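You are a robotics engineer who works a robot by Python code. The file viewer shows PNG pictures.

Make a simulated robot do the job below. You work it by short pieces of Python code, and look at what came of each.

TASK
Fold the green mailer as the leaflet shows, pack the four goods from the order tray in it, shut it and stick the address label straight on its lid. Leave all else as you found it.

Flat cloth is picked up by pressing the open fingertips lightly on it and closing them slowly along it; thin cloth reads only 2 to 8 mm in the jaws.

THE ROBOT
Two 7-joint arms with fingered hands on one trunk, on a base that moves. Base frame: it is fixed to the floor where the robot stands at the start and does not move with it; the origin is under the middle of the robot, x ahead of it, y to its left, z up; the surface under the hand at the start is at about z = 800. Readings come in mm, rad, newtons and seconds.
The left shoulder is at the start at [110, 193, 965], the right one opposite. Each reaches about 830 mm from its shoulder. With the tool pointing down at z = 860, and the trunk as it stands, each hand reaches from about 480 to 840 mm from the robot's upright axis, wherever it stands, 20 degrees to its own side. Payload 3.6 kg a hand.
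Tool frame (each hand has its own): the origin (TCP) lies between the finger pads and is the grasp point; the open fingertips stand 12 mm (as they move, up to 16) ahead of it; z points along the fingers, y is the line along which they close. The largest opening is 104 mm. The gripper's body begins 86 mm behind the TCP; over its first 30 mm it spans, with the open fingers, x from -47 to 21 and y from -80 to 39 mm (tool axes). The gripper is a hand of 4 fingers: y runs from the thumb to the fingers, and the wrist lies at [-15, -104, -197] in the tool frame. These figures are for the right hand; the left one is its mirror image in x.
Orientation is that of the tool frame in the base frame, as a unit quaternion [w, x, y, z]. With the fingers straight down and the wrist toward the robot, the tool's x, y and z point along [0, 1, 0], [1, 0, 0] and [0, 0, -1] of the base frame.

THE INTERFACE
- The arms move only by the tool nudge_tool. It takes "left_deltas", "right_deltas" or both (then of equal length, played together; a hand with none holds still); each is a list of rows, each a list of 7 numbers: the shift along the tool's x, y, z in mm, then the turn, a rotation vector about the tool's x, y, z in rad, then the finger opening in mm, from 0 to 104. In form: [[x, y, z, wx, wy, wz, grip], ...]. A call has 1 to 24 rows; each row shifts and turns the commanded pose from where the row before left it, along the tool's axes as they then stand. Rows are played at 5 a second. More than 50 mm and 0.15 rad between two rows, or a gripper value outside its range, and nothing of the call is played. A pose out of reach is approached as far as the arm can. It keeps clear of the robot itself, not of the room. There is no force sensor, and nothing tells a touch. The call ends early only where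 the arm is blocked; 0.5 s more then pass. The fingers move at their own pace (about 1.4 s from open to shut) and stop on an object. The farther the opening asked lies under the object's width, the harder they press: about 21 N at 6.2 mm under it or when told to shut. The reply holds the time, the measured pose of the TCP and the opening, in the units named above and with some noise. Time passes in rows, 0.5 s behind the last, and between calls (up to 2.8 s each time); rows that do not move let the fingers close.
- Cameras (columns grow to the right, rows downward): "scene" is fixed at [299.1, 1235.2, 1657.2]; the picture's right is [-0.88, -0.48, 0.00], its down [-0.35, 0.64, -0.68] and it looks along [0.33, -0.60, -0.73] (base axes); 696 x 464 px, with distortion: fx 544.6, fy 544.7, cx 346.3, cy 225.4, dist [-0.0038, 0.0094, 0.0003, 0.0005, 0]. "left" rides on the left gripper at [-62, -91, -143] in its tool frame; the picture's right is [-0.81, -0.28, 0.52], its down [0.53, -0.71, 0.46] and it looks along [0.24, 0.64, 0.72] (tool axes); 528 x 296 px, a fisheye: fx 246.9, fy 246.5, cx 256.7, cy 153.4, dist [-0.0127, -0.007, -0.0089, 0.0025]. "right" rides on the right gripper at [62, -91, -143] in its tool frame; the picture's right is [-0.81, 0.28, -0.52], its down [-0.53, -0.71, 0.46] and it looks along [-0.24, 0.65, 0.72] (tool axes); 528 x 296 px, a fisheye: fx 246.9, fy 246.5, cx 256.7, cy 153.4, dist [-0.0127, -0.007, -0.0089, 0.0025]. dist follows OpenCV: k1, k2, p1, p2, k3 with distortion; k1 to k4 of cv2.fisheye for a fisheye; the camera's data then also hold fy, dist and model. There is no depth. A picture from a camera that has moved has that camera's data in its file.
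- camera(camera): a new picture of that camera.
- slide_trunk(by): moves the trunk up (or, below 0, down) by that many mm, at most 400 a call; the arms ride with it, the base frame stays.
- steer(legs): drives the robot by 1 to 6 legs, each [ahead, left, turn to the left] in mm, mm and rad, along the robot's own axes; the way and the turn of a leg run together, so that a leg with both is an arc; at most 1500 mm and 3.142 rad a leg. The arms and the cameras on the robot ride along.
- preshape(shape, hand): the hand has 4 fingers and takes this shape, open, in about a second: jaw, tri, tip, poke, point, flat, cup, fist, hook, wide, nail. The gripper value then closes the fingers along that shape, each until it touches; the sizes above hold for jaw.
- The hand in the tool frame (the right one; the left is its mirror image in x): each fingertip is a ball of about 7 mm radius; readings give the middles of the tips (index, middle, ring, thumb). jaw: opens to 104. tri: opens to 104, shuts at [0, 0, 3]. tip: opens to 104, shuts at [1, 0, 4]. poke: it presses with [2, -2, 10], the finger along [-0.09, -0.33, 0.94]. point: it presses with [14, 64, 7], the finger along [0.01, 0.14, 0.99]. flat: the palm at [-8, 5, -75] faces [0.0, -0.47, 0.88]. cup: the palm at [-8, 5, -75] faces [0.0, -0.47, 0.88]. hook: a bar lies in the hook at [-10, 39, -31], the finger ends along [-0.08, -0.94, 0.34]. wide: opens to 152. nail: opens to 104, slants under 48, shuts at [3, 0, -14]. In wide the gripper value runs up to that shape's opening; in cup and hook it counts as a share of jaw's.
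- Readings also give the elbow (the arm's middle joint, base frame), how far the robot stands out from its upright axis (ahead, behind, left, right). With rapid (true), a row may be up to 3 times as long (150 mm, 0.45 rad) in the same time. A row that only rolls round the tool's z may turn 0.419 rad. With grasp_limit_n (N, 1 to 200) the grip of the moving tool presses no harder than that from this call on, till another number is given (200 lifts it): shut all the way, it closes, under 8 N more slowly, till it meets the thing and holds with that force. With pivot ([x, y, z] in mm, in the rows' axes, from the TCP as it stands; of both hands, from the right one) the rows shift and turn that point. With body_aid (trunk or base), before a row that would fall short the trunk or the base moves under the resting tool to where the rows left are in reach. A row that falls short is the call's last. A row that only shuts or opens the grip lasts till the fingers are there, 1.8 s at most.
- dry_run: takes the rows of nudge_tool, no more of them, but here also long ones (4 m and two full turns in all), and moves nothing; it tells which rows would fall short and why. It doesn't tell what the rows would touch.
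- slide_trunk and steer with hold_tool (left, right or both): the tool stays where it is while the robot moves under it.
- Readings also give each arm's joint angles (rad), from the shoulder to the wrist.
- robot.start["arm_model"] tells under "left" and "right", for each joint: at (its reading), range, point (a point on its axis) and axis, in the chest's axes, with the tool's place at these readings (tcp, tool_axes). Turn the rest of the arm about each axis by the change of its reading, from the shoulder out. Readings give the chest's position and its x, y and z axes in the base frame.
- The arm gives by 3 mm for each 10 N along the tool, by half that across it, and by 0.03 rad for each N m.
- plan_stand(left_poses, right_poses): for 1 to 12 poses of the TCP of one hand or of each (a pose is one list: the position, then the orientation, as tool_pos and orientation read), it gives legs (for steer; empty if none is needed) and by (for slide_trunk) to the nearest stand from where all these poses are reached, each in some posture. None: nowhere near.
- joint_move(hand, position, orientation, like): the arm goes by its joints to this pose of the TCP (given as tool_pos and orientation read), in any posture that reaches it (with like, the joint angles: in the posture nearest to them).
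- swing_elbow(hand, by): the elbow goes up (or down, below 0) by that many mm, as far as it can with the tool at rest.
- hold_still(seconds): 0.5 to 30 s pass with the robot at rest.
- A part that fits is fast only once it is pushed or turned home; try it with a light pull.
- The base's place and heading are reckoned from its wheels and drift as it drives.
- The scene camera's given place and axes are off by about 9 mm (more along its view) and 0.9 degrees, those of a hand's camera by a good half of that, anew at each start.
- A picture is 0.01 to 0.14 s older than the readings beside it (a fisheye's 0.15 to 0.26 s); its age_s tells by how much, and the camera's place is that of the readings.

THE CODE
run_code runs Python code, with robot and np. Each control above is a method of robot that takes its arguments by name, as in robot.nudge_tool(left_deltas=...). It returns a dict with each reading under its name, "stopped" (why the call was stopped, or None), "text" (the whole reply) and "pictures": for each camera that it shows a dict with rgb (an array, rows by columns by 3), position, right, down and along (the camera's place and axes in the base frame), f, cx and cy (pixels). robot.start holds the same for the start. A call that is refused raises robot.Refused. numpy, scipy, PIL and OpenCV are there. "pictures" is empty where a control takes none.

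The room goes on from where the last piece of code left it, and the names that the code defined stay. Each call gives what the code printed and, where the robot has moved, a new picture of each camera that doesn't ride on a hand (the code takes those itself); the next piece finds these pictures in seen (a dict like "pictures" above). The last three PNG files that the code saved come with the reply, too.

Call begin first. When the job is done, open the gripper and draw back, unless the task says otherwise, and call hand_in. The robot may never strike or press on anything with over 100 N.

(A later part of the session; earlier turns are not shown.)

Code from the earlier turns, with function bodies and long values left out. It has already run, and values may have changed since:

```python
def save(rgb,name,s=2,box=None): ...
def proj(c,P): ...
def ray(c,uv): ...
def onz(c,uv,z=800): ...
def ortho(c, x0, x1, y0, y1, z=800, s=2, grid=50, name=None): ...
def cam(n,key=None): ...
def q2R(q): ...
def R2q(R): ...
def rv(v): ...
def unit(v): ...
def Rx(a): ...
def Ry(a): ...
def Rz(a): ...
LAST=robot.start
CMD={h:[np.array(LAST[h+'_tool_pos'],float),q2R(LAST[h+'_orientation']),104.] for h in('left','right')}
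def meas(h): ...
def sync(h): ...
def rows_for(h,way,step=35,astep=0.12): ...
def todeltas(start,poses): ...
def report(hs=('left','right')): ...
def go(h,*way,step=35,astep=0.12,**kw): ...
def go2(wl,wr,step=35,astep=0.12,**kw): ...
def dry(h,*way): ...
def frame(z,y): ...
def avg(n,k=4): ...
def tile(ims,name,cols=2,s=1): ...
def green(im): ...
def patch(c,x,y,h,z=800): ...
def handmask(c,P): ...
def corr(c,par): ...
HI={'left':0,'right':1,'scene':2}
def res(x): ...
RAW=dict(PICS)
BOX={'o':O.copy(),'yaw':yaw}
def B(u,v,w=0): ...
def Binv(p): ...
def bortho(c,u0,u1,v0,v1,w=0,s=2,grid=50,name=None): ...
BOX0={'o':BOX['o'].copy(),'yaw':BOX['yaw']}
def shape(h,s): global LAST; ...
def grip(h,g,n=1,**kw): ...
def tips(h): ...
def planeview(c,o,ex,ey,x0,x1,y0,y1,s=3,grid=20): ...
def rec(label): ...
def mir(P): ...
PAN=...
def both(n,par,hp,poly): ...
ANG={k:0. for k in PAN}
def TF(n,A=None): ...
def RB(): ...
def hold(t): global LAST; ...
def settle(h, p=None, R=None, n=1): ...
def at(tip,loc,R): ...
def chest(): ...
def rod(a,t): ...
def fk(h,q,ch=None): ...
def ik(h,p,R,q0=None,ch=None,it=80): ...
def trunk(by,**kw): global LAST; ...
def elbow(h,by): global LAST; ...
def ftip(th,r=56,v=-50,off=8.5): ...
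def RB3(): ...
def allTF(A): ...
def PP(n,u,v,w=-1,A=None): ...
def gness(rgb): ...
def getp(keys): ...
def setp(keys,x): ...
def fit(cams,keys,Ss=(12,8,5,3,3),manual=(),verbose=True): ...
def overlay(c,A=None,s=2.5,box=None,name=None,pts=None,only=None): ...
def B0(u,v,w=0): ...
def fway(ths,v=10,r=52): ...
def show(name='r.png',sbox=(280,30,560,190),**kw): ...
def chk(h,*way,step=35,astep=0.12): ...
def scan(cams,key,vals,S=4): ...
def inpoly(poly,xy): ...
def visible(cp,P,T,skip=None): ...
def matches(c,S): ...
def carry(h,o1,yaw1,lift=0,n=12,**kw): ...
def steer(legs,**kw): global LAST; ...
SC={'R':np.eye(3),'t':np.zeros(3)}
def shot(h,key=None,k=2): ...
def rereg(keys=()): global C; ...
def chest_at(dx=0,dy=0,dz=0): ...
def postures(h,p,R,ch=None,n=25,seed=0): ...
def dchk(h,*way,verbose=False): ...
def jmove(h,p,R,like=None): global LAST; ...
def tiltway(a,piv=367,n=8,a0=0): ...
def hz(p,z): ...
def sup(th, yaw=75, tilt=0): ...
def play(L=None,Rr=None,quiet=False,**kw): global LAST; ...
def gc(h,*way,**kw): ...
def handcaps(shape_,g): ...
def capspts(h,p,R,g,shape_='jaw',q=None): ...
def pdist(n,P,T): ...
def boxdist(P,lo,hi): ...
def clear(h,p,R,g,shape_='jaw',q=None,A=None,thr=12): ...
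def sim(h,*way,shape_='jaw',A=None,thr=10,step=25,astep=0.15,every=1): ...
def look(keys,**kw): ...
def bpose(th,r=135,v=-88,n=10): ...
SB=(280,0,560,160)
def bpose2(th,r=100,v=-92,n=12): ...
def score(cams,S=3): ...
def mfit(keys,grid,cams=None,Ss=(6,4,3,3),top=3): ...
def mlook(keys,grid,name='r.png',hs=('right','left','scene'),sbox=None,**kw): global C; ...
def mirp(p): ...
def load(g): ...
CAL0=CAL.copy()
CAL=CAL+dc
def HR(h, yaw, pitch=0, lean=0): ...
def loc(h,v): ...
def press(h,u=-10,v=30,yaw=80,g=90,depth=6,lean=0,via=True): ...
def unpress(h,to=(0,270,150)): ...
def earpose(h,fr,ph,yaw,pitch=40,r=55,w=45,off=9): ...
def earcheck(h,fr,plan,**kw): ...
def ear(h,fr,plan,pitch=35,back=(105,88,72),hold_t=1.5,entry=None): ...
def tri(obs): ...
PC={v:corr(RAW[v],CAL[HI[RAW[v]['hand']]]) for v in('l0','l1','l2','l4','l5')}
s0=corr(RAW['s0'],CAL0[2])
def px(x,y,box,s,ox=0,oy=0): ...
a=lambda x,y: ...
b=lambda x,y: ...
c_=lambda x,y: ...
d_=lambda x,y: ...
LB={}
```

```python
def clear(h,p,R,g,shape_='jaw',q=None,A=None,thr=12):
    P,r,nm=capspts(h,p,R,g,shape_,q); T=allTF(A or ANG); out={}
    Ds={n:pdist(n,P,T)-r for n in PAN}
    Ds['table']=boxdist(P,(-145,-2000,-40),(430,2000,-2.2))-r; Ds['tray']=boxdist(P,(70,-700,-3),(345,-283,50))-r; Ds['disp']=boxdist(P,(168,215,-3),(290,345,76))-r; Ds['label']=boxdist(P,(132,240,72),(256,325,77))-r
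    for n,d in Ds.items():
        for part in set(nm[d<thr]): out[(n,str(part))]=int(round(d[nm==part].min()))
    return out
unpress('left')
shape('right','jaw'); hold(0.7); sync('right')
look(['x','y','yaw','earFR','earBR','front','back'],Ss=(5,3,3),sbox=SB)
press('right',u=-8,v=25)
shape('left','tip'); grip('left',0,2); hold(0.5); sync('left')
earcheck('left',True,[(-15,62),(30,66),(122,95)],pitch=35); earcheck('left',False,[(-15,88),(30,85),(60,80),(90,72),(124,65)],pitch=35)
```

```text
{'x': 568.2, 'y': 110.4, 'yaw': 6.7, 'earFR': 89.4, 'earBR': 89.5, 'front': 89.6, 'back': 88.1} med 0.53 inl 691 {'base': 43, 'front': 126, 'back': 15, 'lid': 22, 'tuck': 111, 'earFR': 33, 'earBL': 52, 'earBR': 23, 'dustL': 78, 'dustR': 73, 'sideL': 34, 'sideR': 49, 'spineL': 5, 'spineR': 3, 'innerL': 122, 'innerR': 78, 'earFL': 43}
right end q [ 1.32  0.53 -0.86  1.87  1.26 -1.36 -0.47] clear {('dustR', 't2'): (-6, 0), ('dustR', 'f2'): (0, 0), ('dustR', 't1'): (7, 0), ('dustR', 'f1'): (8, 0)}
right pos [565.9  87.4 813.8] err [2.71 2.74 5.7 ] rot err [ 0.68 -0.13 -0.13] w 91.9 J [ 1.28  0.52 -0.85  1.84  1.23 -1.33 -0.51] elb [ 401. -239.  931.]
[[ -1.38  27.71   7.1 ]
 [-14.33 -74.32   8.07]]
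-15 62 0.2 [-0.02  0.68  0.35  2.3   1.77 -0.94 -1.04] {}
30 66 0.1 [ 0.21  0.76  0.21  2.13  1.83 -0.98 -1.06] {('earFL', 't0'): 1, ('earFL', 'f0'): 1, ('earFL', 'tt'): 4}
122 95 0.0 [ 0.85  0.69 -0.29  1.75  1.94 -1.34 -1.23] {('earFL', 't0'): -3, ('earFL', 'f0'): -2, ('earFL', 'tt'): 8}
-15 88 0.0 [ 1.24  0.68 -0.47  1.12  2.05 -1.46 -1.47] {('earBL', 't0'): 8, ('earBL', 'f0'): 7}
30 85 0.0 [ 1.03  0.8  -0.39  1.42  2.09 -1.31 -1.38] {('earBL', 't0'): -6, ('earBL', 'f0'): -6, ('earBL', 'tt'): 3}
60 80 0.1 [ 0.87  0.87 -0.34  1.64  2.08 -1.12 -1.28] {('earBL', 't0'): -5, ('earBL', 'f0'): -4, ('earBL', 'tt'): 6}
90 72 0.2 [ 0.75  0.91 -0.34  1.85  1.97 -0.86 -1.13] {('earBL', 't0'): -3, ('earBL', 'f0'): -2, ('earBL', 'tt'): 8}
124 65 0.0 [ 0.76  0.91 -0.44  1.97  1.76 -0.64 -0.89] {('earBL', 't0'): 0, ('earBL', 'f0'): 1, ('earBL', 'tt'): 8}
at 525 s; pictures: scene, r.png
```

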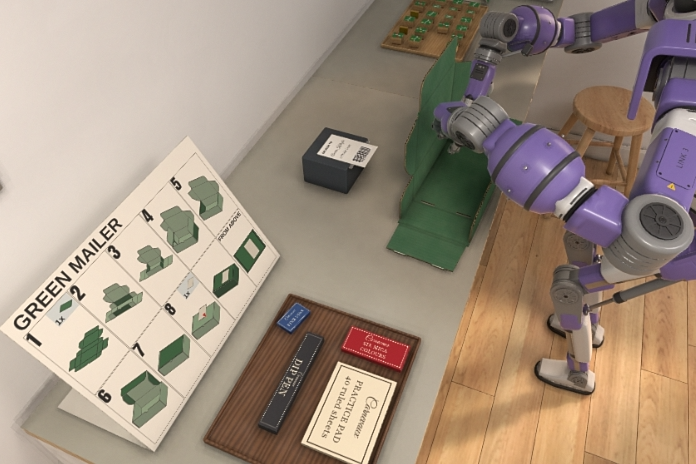

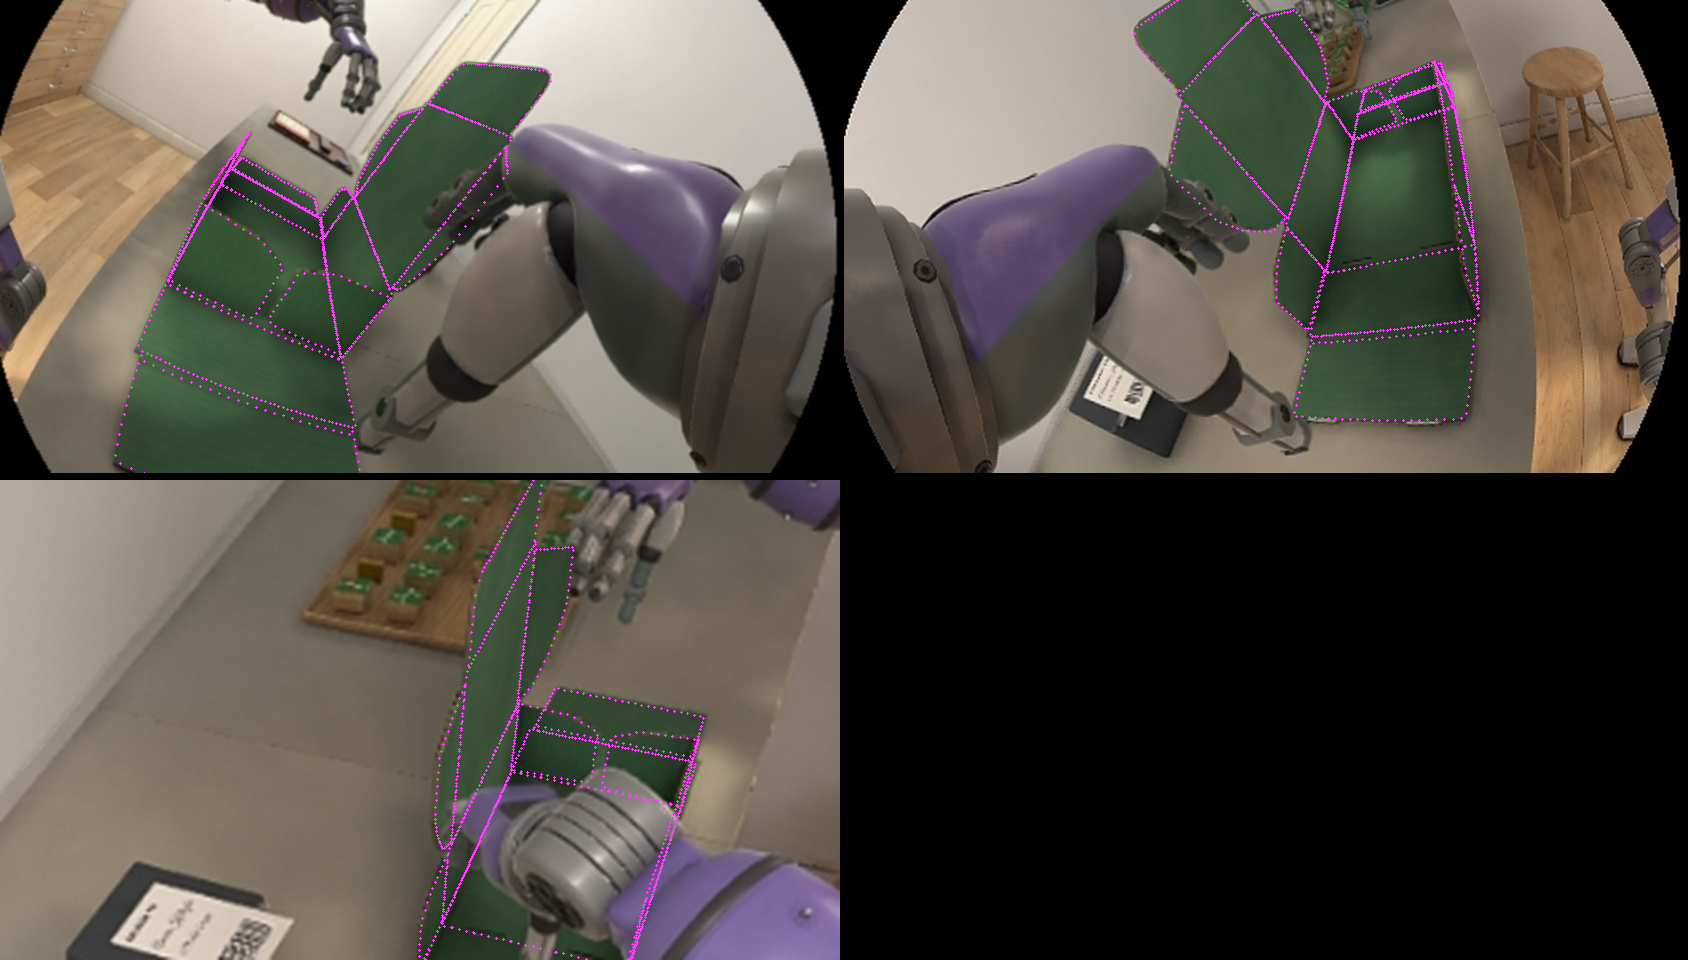

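```python
C={h:shot(h) for h in('right','left','scene')}
tile([overlay(C['right'],s=1.6,only=[]),overlay(C['left'],s=1.6,only=[]),overlay(C['scene'],s=3,box=(300,0,580,280),only=[])],'r.png',2)
```

```text
at 526 s; pictures: r.png
```

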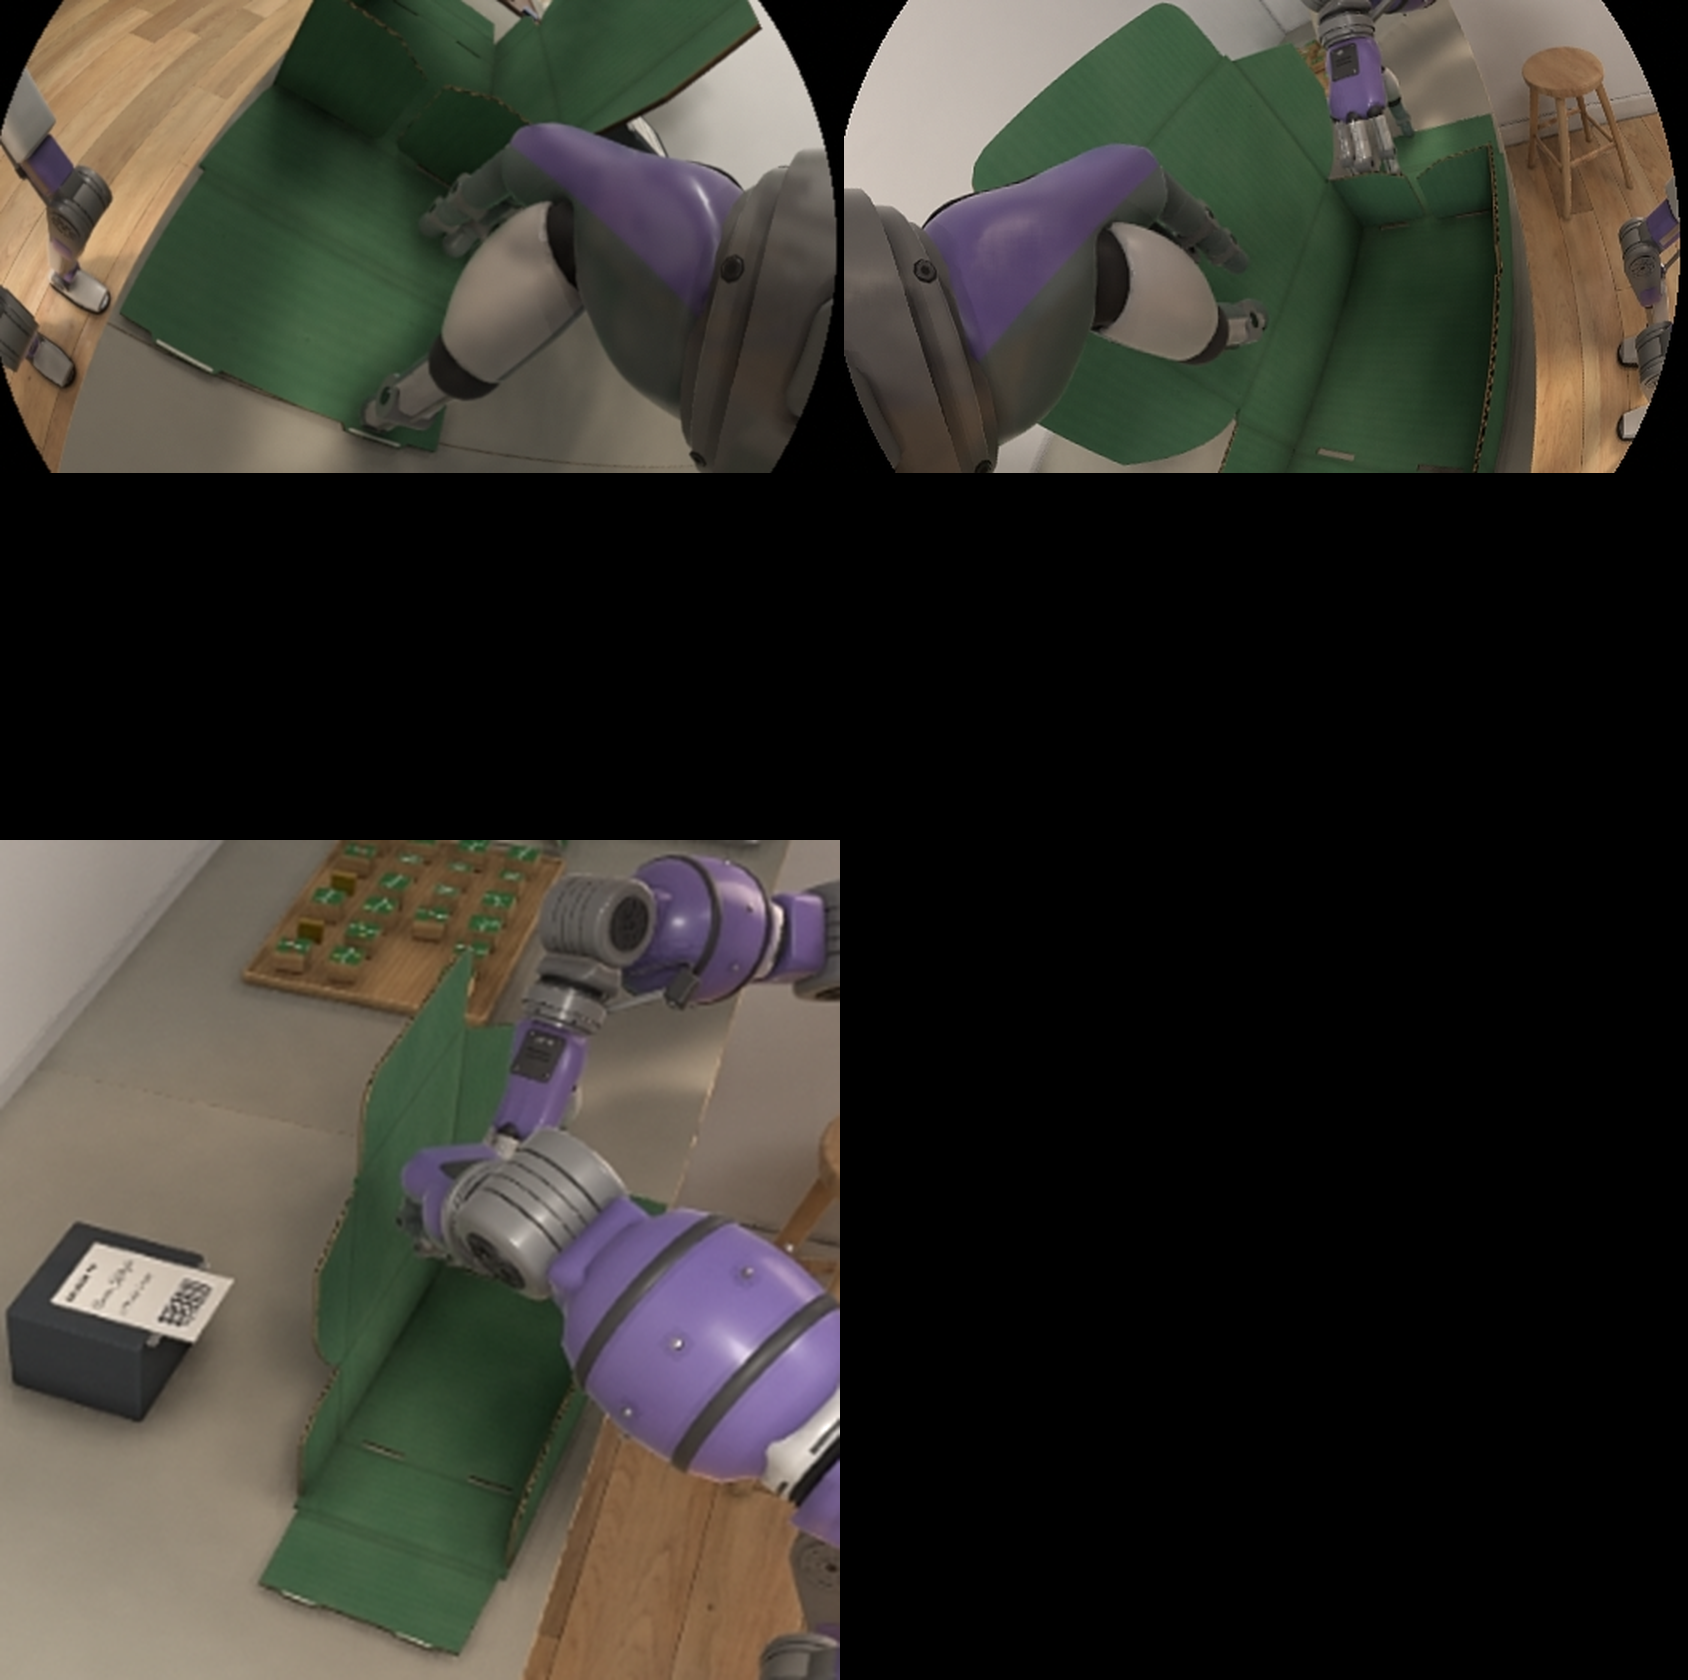

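```python
P2=onz(C['scene'],[px(262,743,(300,0),3),px(458,812,(300,0),3)],802); print(P2)
d=P2[0]-P2[1]; BOX['yaw']=np.degrees(np.arctan2(d[1],d[0])); BOX['o']=hz(P2.mean(0)-RB()[:,1]*270,802.3)
fit(list(C.values()),['x','y','yaw','front','back','dustR','earFR','earBR'],Ss=(10,6,4,3,3)); SB=(300,20,580,280); show(sbox=SB)
print(Binv(tips('right')),Binv(tips('left')), (BOX['o']-B0(0,0))@Rz(BOX0['yaw']))
def sim(h,*way,shape_='jaw',A=None,thr=10,step=20,astep=0.12,ok=(),need=2):
    q=np.array(LAST[h+'_joint angles']); worst={}
    for i,(p,R,g) in enumerate(rows_for(h,way,step,astep)):
        q,e,a,pts=ik(h,p,R,q)
        for k,v in clear(h,p,R,g,shape_,q,A,thr).items():
            if v<worst.get(k,(99,))[0]: worst[k]=(v,i)
    print(h,'clear',dict(sorted(worst.items(),key=lambda t:t[1])))
    bad={k:v for k,v in worst.items() if v[0]<need and k[0] not in ok}
    assert not bad,('would touch',bad)
```

```text
[[579.91 574.5  802.  ]
 [439.68 568.55 802.  ]]
{'x': 518.3, 'y': 297.3, 'yaw': 1.6, 'front': 90.1, 'back': 88.0, 'dustR': 18.9, 'earFR': 96.7, 'earBR': 90.2} med 0.52 inl 505 {'base': 56, 'front': 111, 'lid': 9, 'earFR': 17, 'earBL': 41, 'earBR': 17, 'dustL': 59, 'dustR': 75, 'sideL': 16, 'sideR': 27, 'innerL': 63, 'innerR': 54, 'back': 3, 'tuck': 86, 'earFL': 15, 'spineR': 1, 'spineL': 2}
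[[  40.92 -161.48    7.29]
 [  57.6  -163.56    9.05]
 [  72.69 -161.89   11.72]
 [  37.53 -261.27    8.  ]] [[ 47.12  40.58 161.23]
 [ 16.13 102.84 195.06]
 [ 26.14 115.49 202.59]
 [ 11.05  94.77 144.87]] [-52.38 196.52   0.1 ]
at 526 s; pictures: r.png
```

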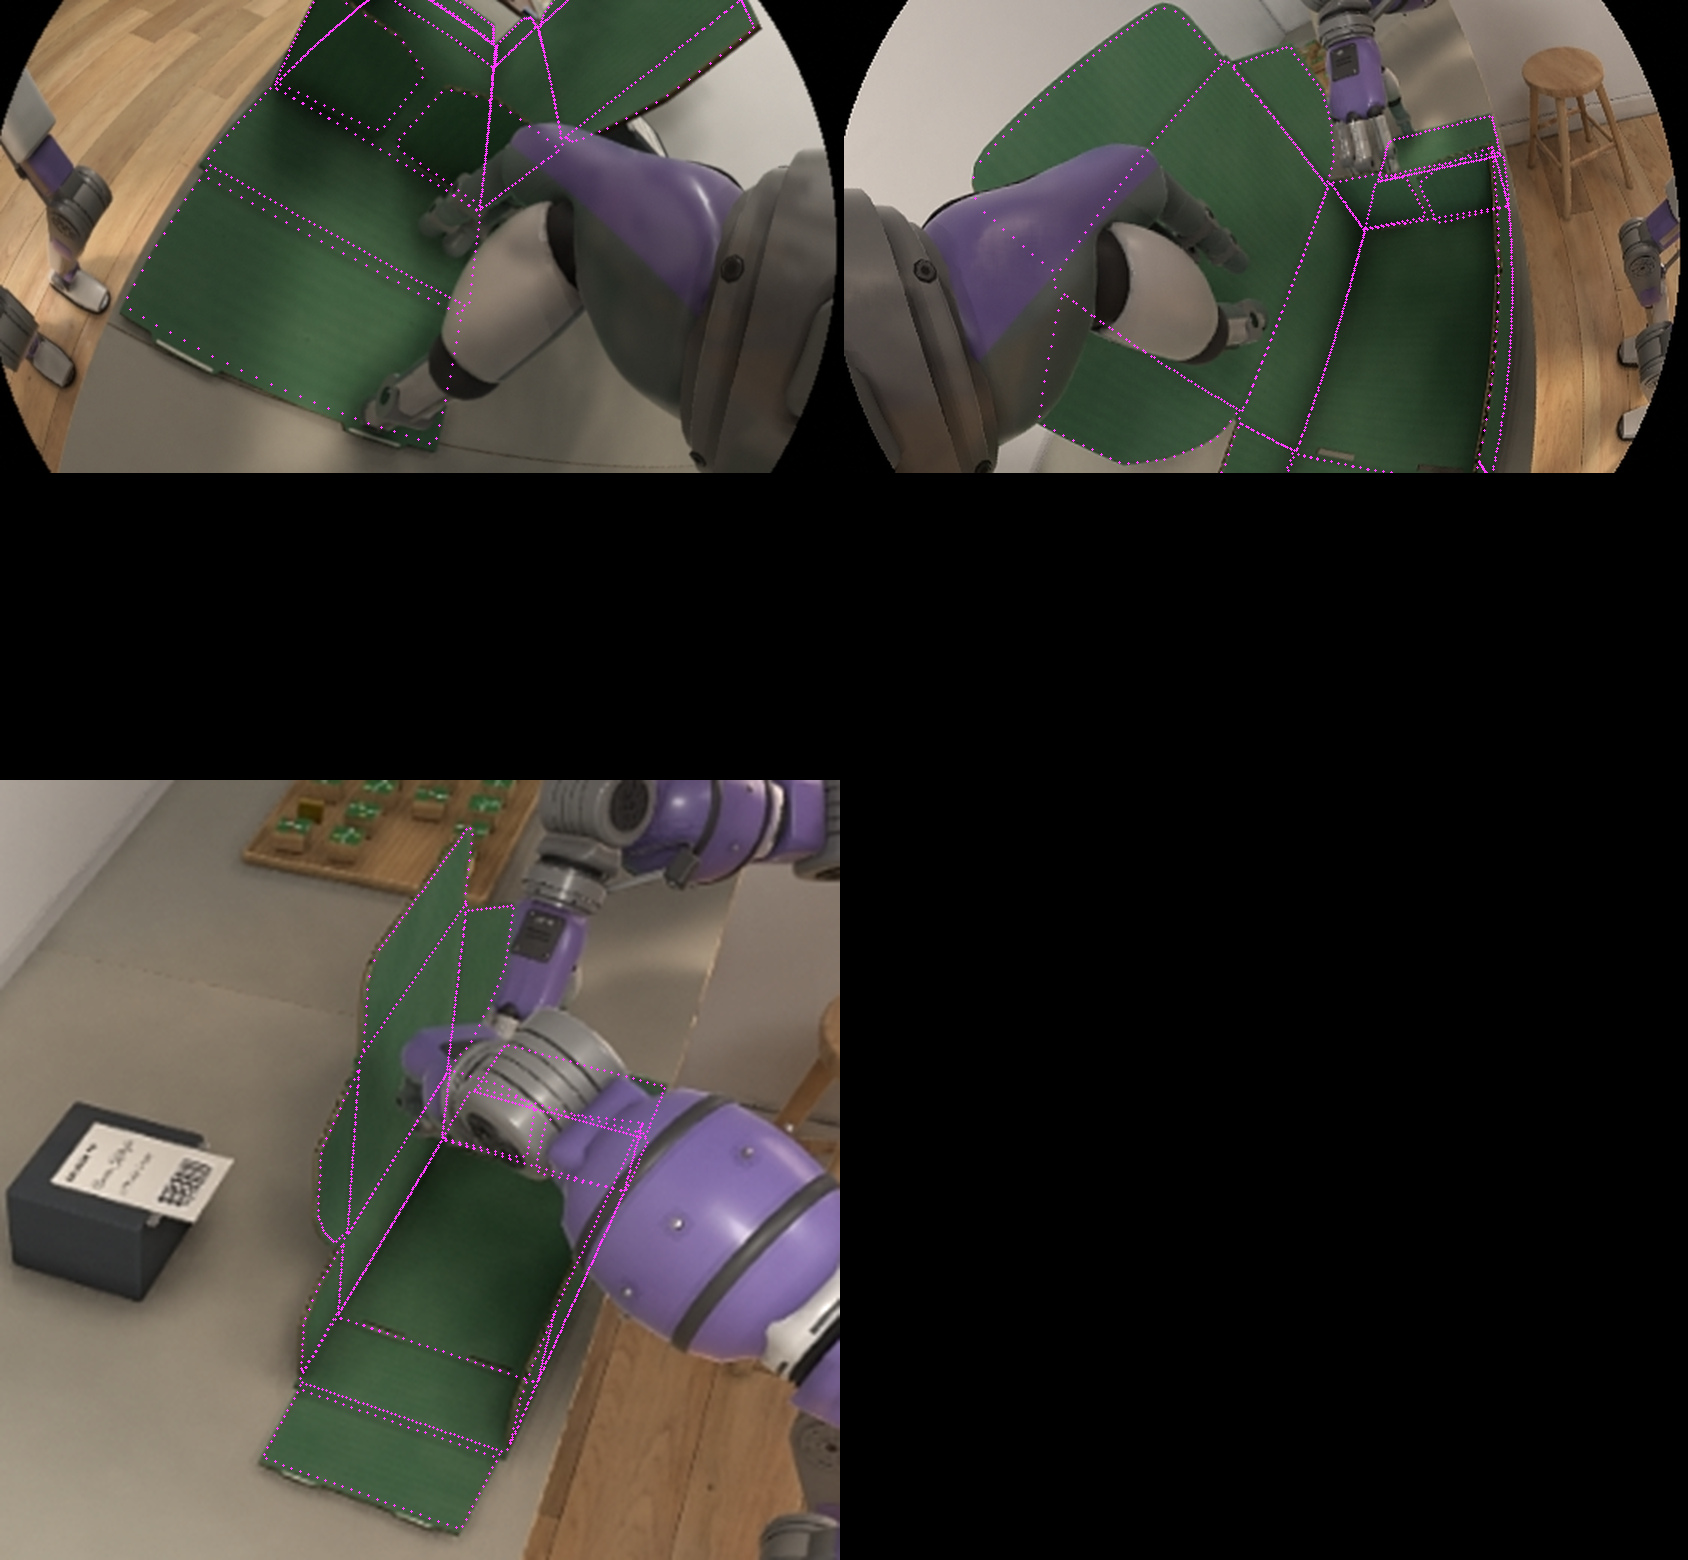

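```python
print(PAN)
go('right',(CMD['right'][0]+[0,0,22],None),step=8,quiet=True); sync('right')
b=Binv(CMD['right'][0]); print(b)
w=[(B(b[0]-50,b[1]-30,60),None),(B(b[0]-40,b[1]-50,140),None)]
print(dchk('right',*w)); 
try: sim('right',*w)
except AssertionError as e: print(e)
```

```text
{'base': (None, None, None, [(-77, -118), (77, -118), (77, 118), (-77, 118)]), 'front': ('base', (-77, 0), (0, 1), [(-77, -116), (-77, 116), (-149.5, 116), (-149.5, -116)]), 'back': ('base', (77, 0), (0, -1), [(77, -116), (150, -116), (150, 116), (77, 116)]), 'lid': ('back', (150, 0), (0, -1), [(150, -108), (300.5, -108), (300.5, 108), (150, 108)]), 'tuck': ('lid', (300.5, 0), (0, -1), [(300.5, -102), (352, -102), (362, -98), (367.5, -88), (367.5, 88), (362, 98), (352, 102), (300.5, 102)]), 'earFL': ('front', (0, 116), (1, 0), [(-79.5, 116), (-79.5, 183), (-83, 188), (-132, 188), (-143, 165), (-147, 116)]), 'earFR': ('front', (0, -116), (-1, 0), [(-147, -116), (-143, -165), (-132, -188), (-83, -188), (-79.5, -183), (-79.5, -116)]), 'earBL': ('back', (0, 116), (1, 0), [(80.5, 116), (148, 116), (144.5, 163), (132, 188), (84, 188), (80.5, 183)]), 'earBR': ('back', (0, -116), (-1, 0), [(80.5, -183), (84, -188), (132, -188), (144.5, -163), (148, -116), (80.5, -116)]), 'dustL': ('lid', (0, 108), (1, 0), [(153, 108), (293, 108), (271, 171), (217, 171), (190, 157), (163, 134)]), 'dustR': ('lid', (0, -108), (-1, 0), [(163, -134), (190, -157), (217, -171), (271, -171), (293, -108), (153, -108)]), 'sideL': ('base', (0, 118), (1, 0), [(-77.5, 118), (77.5, 118), (77.5, 192), (-77.5, 192)]), 'sideR': ('base', (0, -118), (-1, 0), [(-77.5, -192), (77.5, -192), (77.5, -118), (-77.5, -118)]), 'spineL': ('sideL', (0, 192), (1, 0), [(-74, 192), (74, 192), (74, 199), (-74, 199)]), 'spineR': ('sideR', (0,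 -192), (-1, 0), [(-74, -199), (74, -199), (74, -192), (-74, -192)]), 'innerL': ('spineL', (0, 199), (1, 0), [(-74, 199), (74, 199), (71.5, 270), (-71.5, 270)]), 'innerR': ('spineR', (0, -199), (-1, 0), [(-71.5, -270), (71.5, -270), (74, -199), (-74, -199)])}
[  42.15 -211.59   28.1 ]
True
right clear {}
at 528 s; pictures: scene
```

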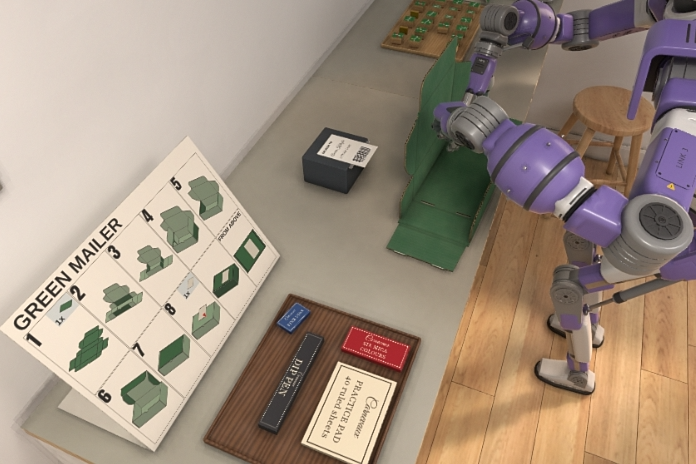

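```python
gc('right',*w,quiet=True)
print(Binv(CMD['left'][0]))
wl=[(B(-10,130,160),None),(B(10,250,170),HR('left',60,15))]
sim('left',*wl,shape_='tip'); gc('left',*wl)
wr=[(B(10,-270,170),HR('right',60,15))]
sim('right',*wr); gc('right',*wr)
mlook(['x','y','yaw','front','back','dustR'],{'dustR':[5,12,19,26]},sbox=(330,20,610,290))
print(BOX)
```

```text
[ 17.96  84.9  151.3 ]
left clear {}
left pos [523.1 546.4 974.3] err [ 1.79 -1.11  2.  ] rot err [-0.36  0.23  0.2 ] w 0.0 J [ 0.55  1.45  0.18  1.38  2.28 -1.45 -1.25] elb [ 188.  586. 1096.]
right clear {}
right pos [535.6  25.9 971.9] err [-0.3  -1.81 -0.4 ] rot err [0.3  0.04 0.03] w 93.9 J [ 1.21  0.82 -0.47  2.35  1.27 -1.29  0.09] elb [ 362. -321.  972.]
{'x': 518.5, 'y': 295.6, 'yaw': 1.8, 'front': 89.9, 'back': 88.1, 'dustR': 19.6} med 0.66 inl 707 {'base': 78, 'front': 141, 'back': 15, 'lid': 18, 'tuck': 97, 'earFL': 50, 'earFR': 22, 'earBL': 47, 'earBR': 28, 'dustL': 77, 'dustR': 95, 'sideL': 35, 'sideR': 48, 'spineR': 3, 'innerL': 121, 'innerR': 118, 'spineL': 4}
{'o': array([518.48, 295.61, 802.3 ]), 'yaw': 1.7892290424227861, 'tilt': array([0., 0.])}
at 538 s; pictures: scene, r.png
```

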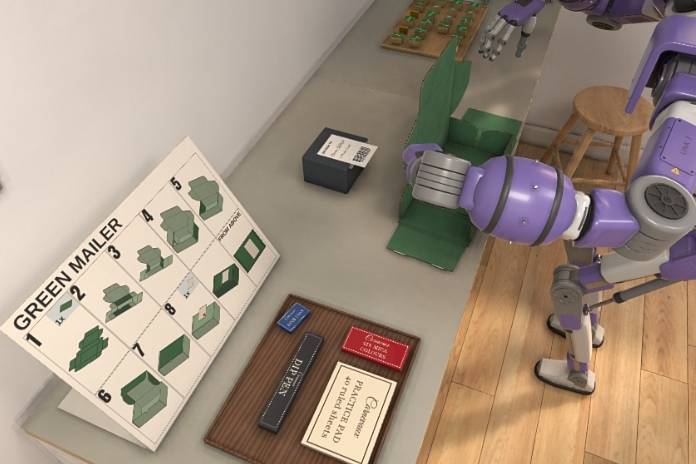

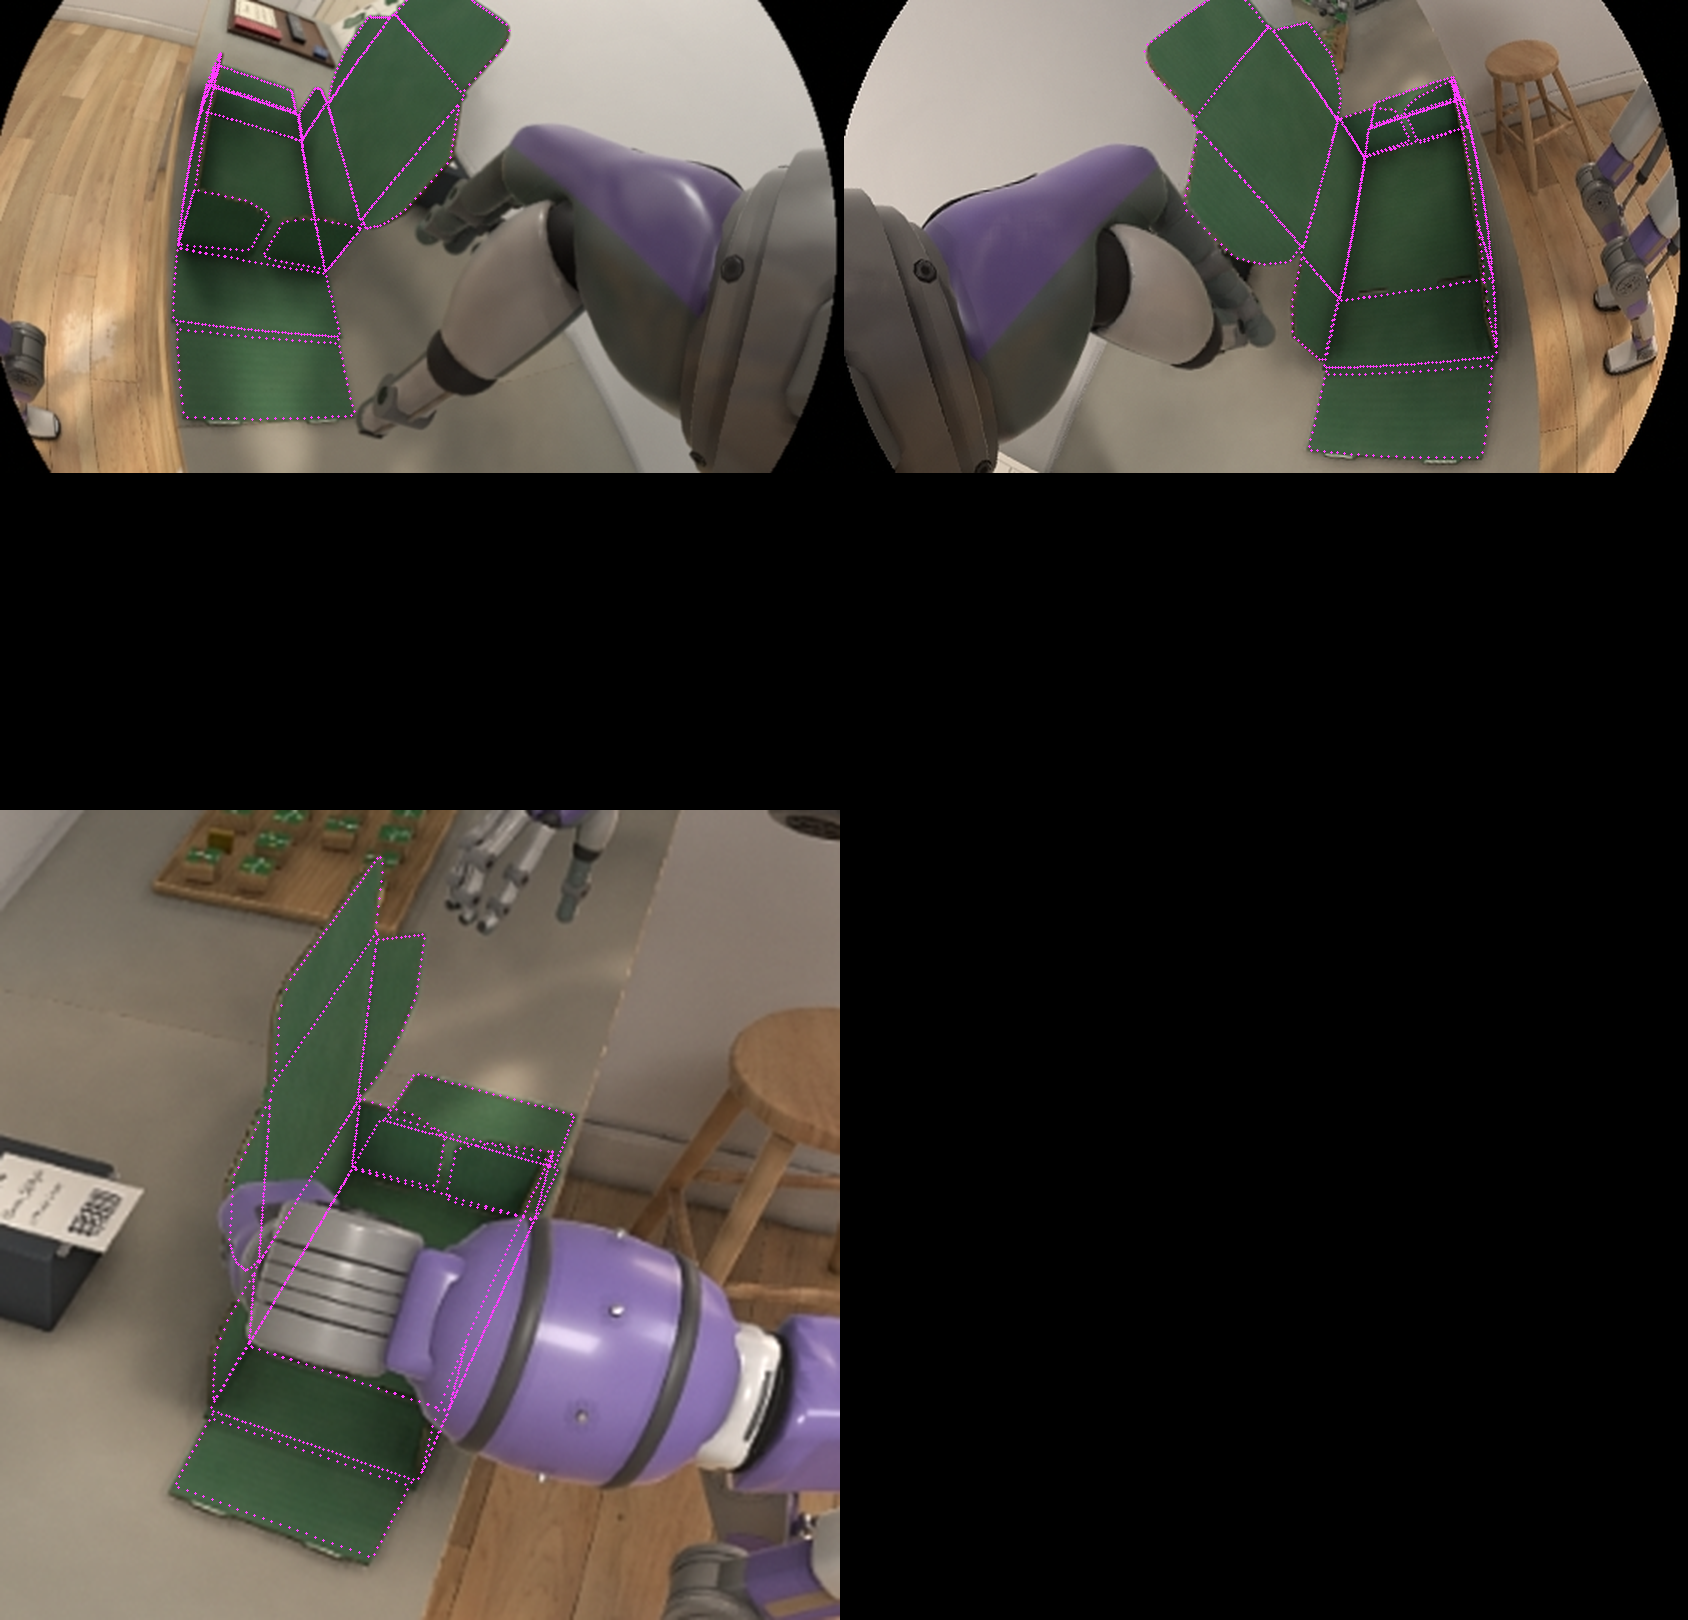

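```python
steer([[-128,0,0],[0,179,0.047]])
report()
w=[(B(-20,-230,170),HR('right',60,15))]; sim('right',*w); gc('right',*w,quiet=True)
w=[(B(-20,250,170),HR('left',60,15))]; sim('left',*w,shape_='tip'); gc('left',*w,quiet=True)
SB=(330,20,610,290)
rereg(['front','back']); print(BOX,SC); show(sbox=SB)
```

```text
steer None [-35.3, 242.4, 0.104]
left pos [354.  738.4 974.1] err [0. 0. 0.] rot err [0. 0. 0.] w 0.0 J [ 0.56  1.45  0.18  1.38  2.28 -1.45 -1.25] elb [  19.  753. 1094.]
right pos [396.4 220.  971.7] err [0. 0. 0.] rot err [0. 0. 0.] w 93.9 J [ 1.22  0.82 -0.47  2.35  1.27 -1.29  0.09] elb [ 241. -142.  971.]
right clear {}
left clear {}
{'x': 518.1, 'y': 301.1, 'yaw': 1.7} med 0.39 inl 248 {'base': 16, 'front': 25, 'back': 2, 'lid': 8, 'tuck': 45, 'earFL': 4, 'earFR': 6, 'earBL': 19, 'earBR': 3, 'dustL': 30, 'dustR': 31, 'sideL': 10, 'sideR': 12, 'spineL': 2, 'spineR': 1, 'innerL': 45, 'innerR': 43}
{'x': 519.9, 'y': 293.4, 'yaw': 1.5, 'front': 89.7, 'back': 88.2} med 0.47 inl 652 {'base': 78, 'front': 155, 'back': 14, 'lid': 9, 'tuck': 82, 'earFL': 56, 'earFR': 10, 'earBL': 29, 'earBR': 28, 'dustL': 47, 'dustR': 47, 'sideL': 27, 'sideR': 37, 'spineL': 2, 'spineR': 3, 'innerL': 79, 'innerR': 63}
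{'o': array([519.86, 293.41, 802.3 ]), 'yaw': 1.4929290401451045, 'tilt': array([0., 0.])} {'R': array([[ 1.  ,  0.01,  0.  ],
       [-0.01,  1.  ,  0.  ],
       [ 0.  ,  0.  ,  1.  ]]), 't': array([1.11, 0.3 , 0.  ])}
at 557 s; pictures: scene, r.png
```

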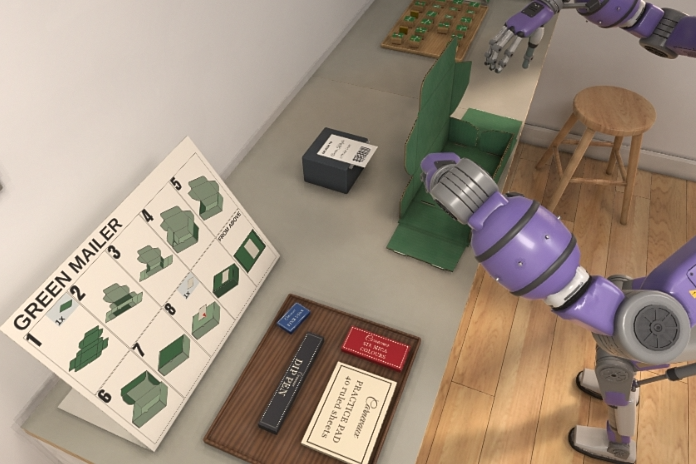

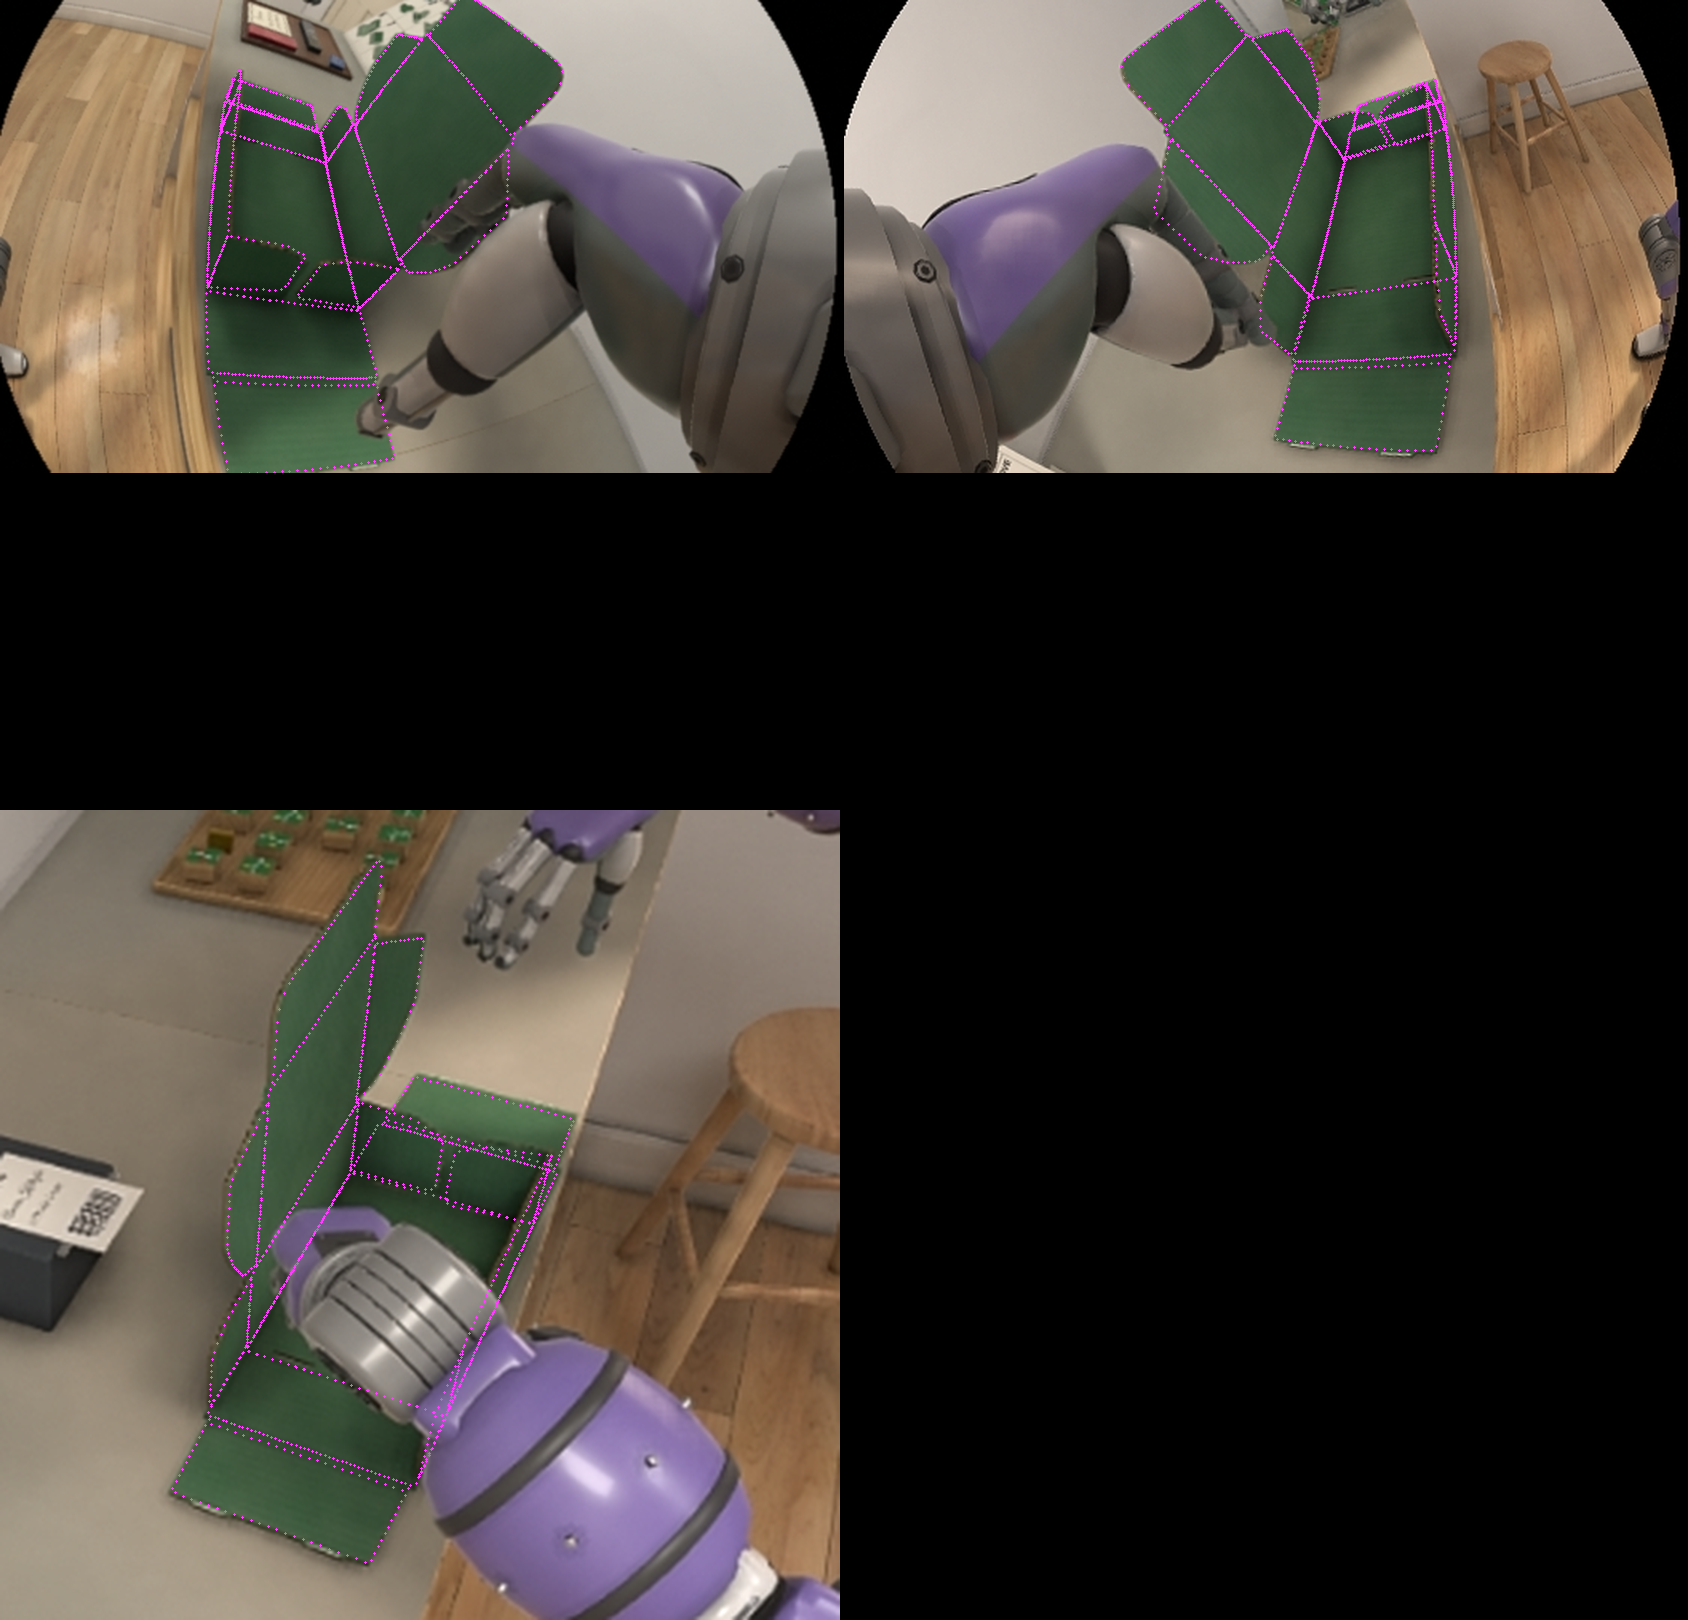

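```python
ims=[ortho(C[h],360,560,-60,640,z=800,s=1.5,grid=50) for h in ('right','left','scene')]
tile(ims,'o.png',1)
```

```text
at 557 s; pictures: o.png
```

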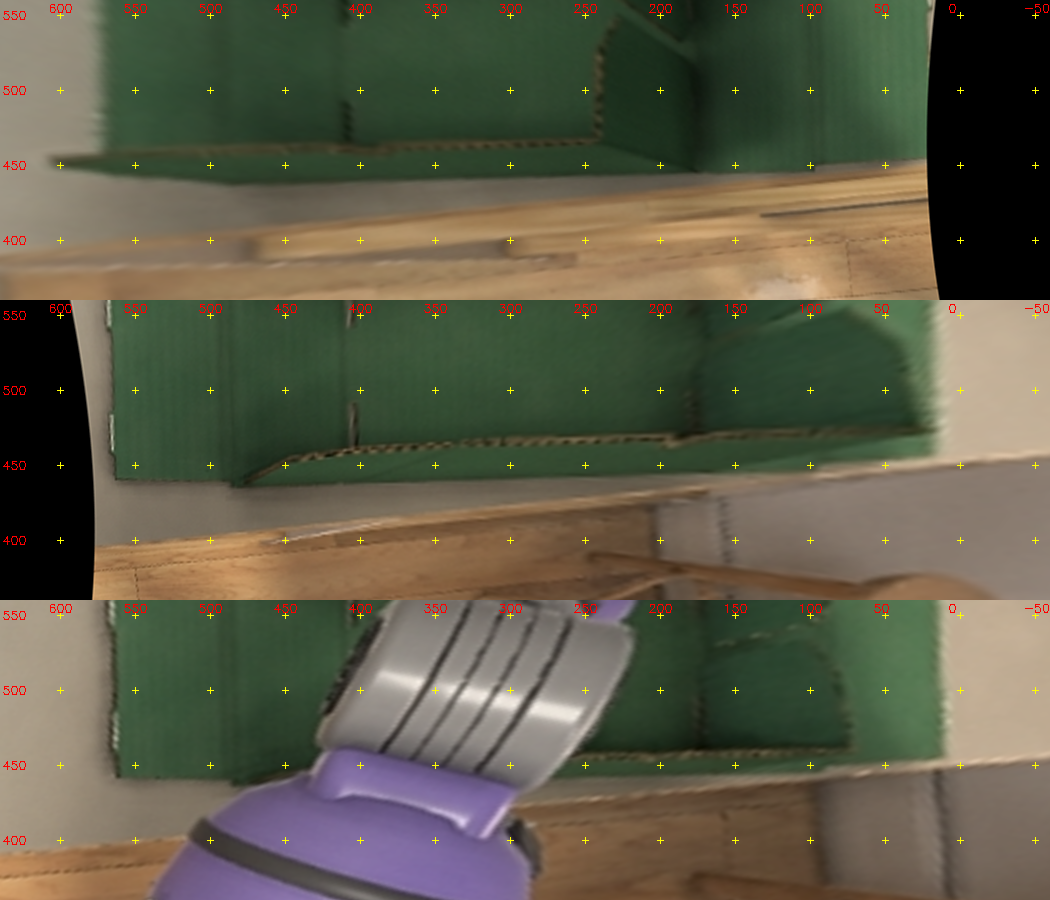

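```python
Rp=HR('right',0,0)
w=[(B(-76,-60,170),HR('right',20,10),50),(B(-76,0,120),Rp,50),(B(-76,0,95),Rp,50)]
sim('right',*w); gc('right',*w,quiet=True); settle('right')
go('right',(B(-76,0,45),Rp),step=15)
grip('right',0,grasp_limit_n=18); report(['right'])
mlook(['x','y','yaw','front'],{'front':[90]},sbox=SB)
sync('right')
carry('right',np.array([470,290,802.3]),5.8,lift=2,n=10)
mlook(['x','y','yaw','front'],{'yaw':[2,4,6]},sbox=SB)
```

```text
right clear {}
right pos [444.7 290.4 846.7] err [ 0.82 -1.03 -0.6 ] rot err [-0.08  0.08  0.13] w 49.7 J [ 1.61  0.42 -1.31  2.06  0.51 -1.79  1.46] elb [333. -11. 986.]
right pos [444.7 290.2 846.8] err [ 0.82 -1.23 -0.5 ] rot err [-0.08  0.08  0.13] w 0.0 J [ 1.61  0.42 -1.31  2.06  0.51 -1.79  1.46] elb [333. -11. 986.]
{'x': 518.2, 'y': 294.7, 'yaw': 0.5, 'front': 87.6} med 0.9 inl 396 {'base': 42, 'front': 126, 'lid': 6, 'tuck': 61, 'earFL': 57, 'earFR': 10, 'earBL': 37, 'dustR': 77, 'sideL': 37, 'sideR': 19, 'spineL': 6, 'spineR': 1, 'innerL': 129, 'innerR': 62, 'back': 4, 'earBR': 11, 'dustL': 42}
right pos [394.9 278.9 847.4] err [-2.32  0.14  0.6 ] rot err [ 0.17  0.01 -0.09] w 0.0 J [ 1.58  0.48 -1.35  2.25  0.51 -1.83  1.48] elb [326. -29. 981.]
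{'x': 470.6, 'y': 286.7, 'yaw': 4.4, 'front': 89.6} med 0.72 inl 418 {'base': 40, 'front': 113, 'lid': 7, 'tuck': 18, 'earFL': 45, 'earFR': 16, 'earBL': 38, 'dustR': 74, 'sideL': 31, 'sideR': 28, 'spineL': 5, 'spineR': 1, 'innerL': 124, 'innerR': 72, 'back': 2, 'earBR': 9, 'dustL': 39}
at 579 s; pictures: scene, r.png
```

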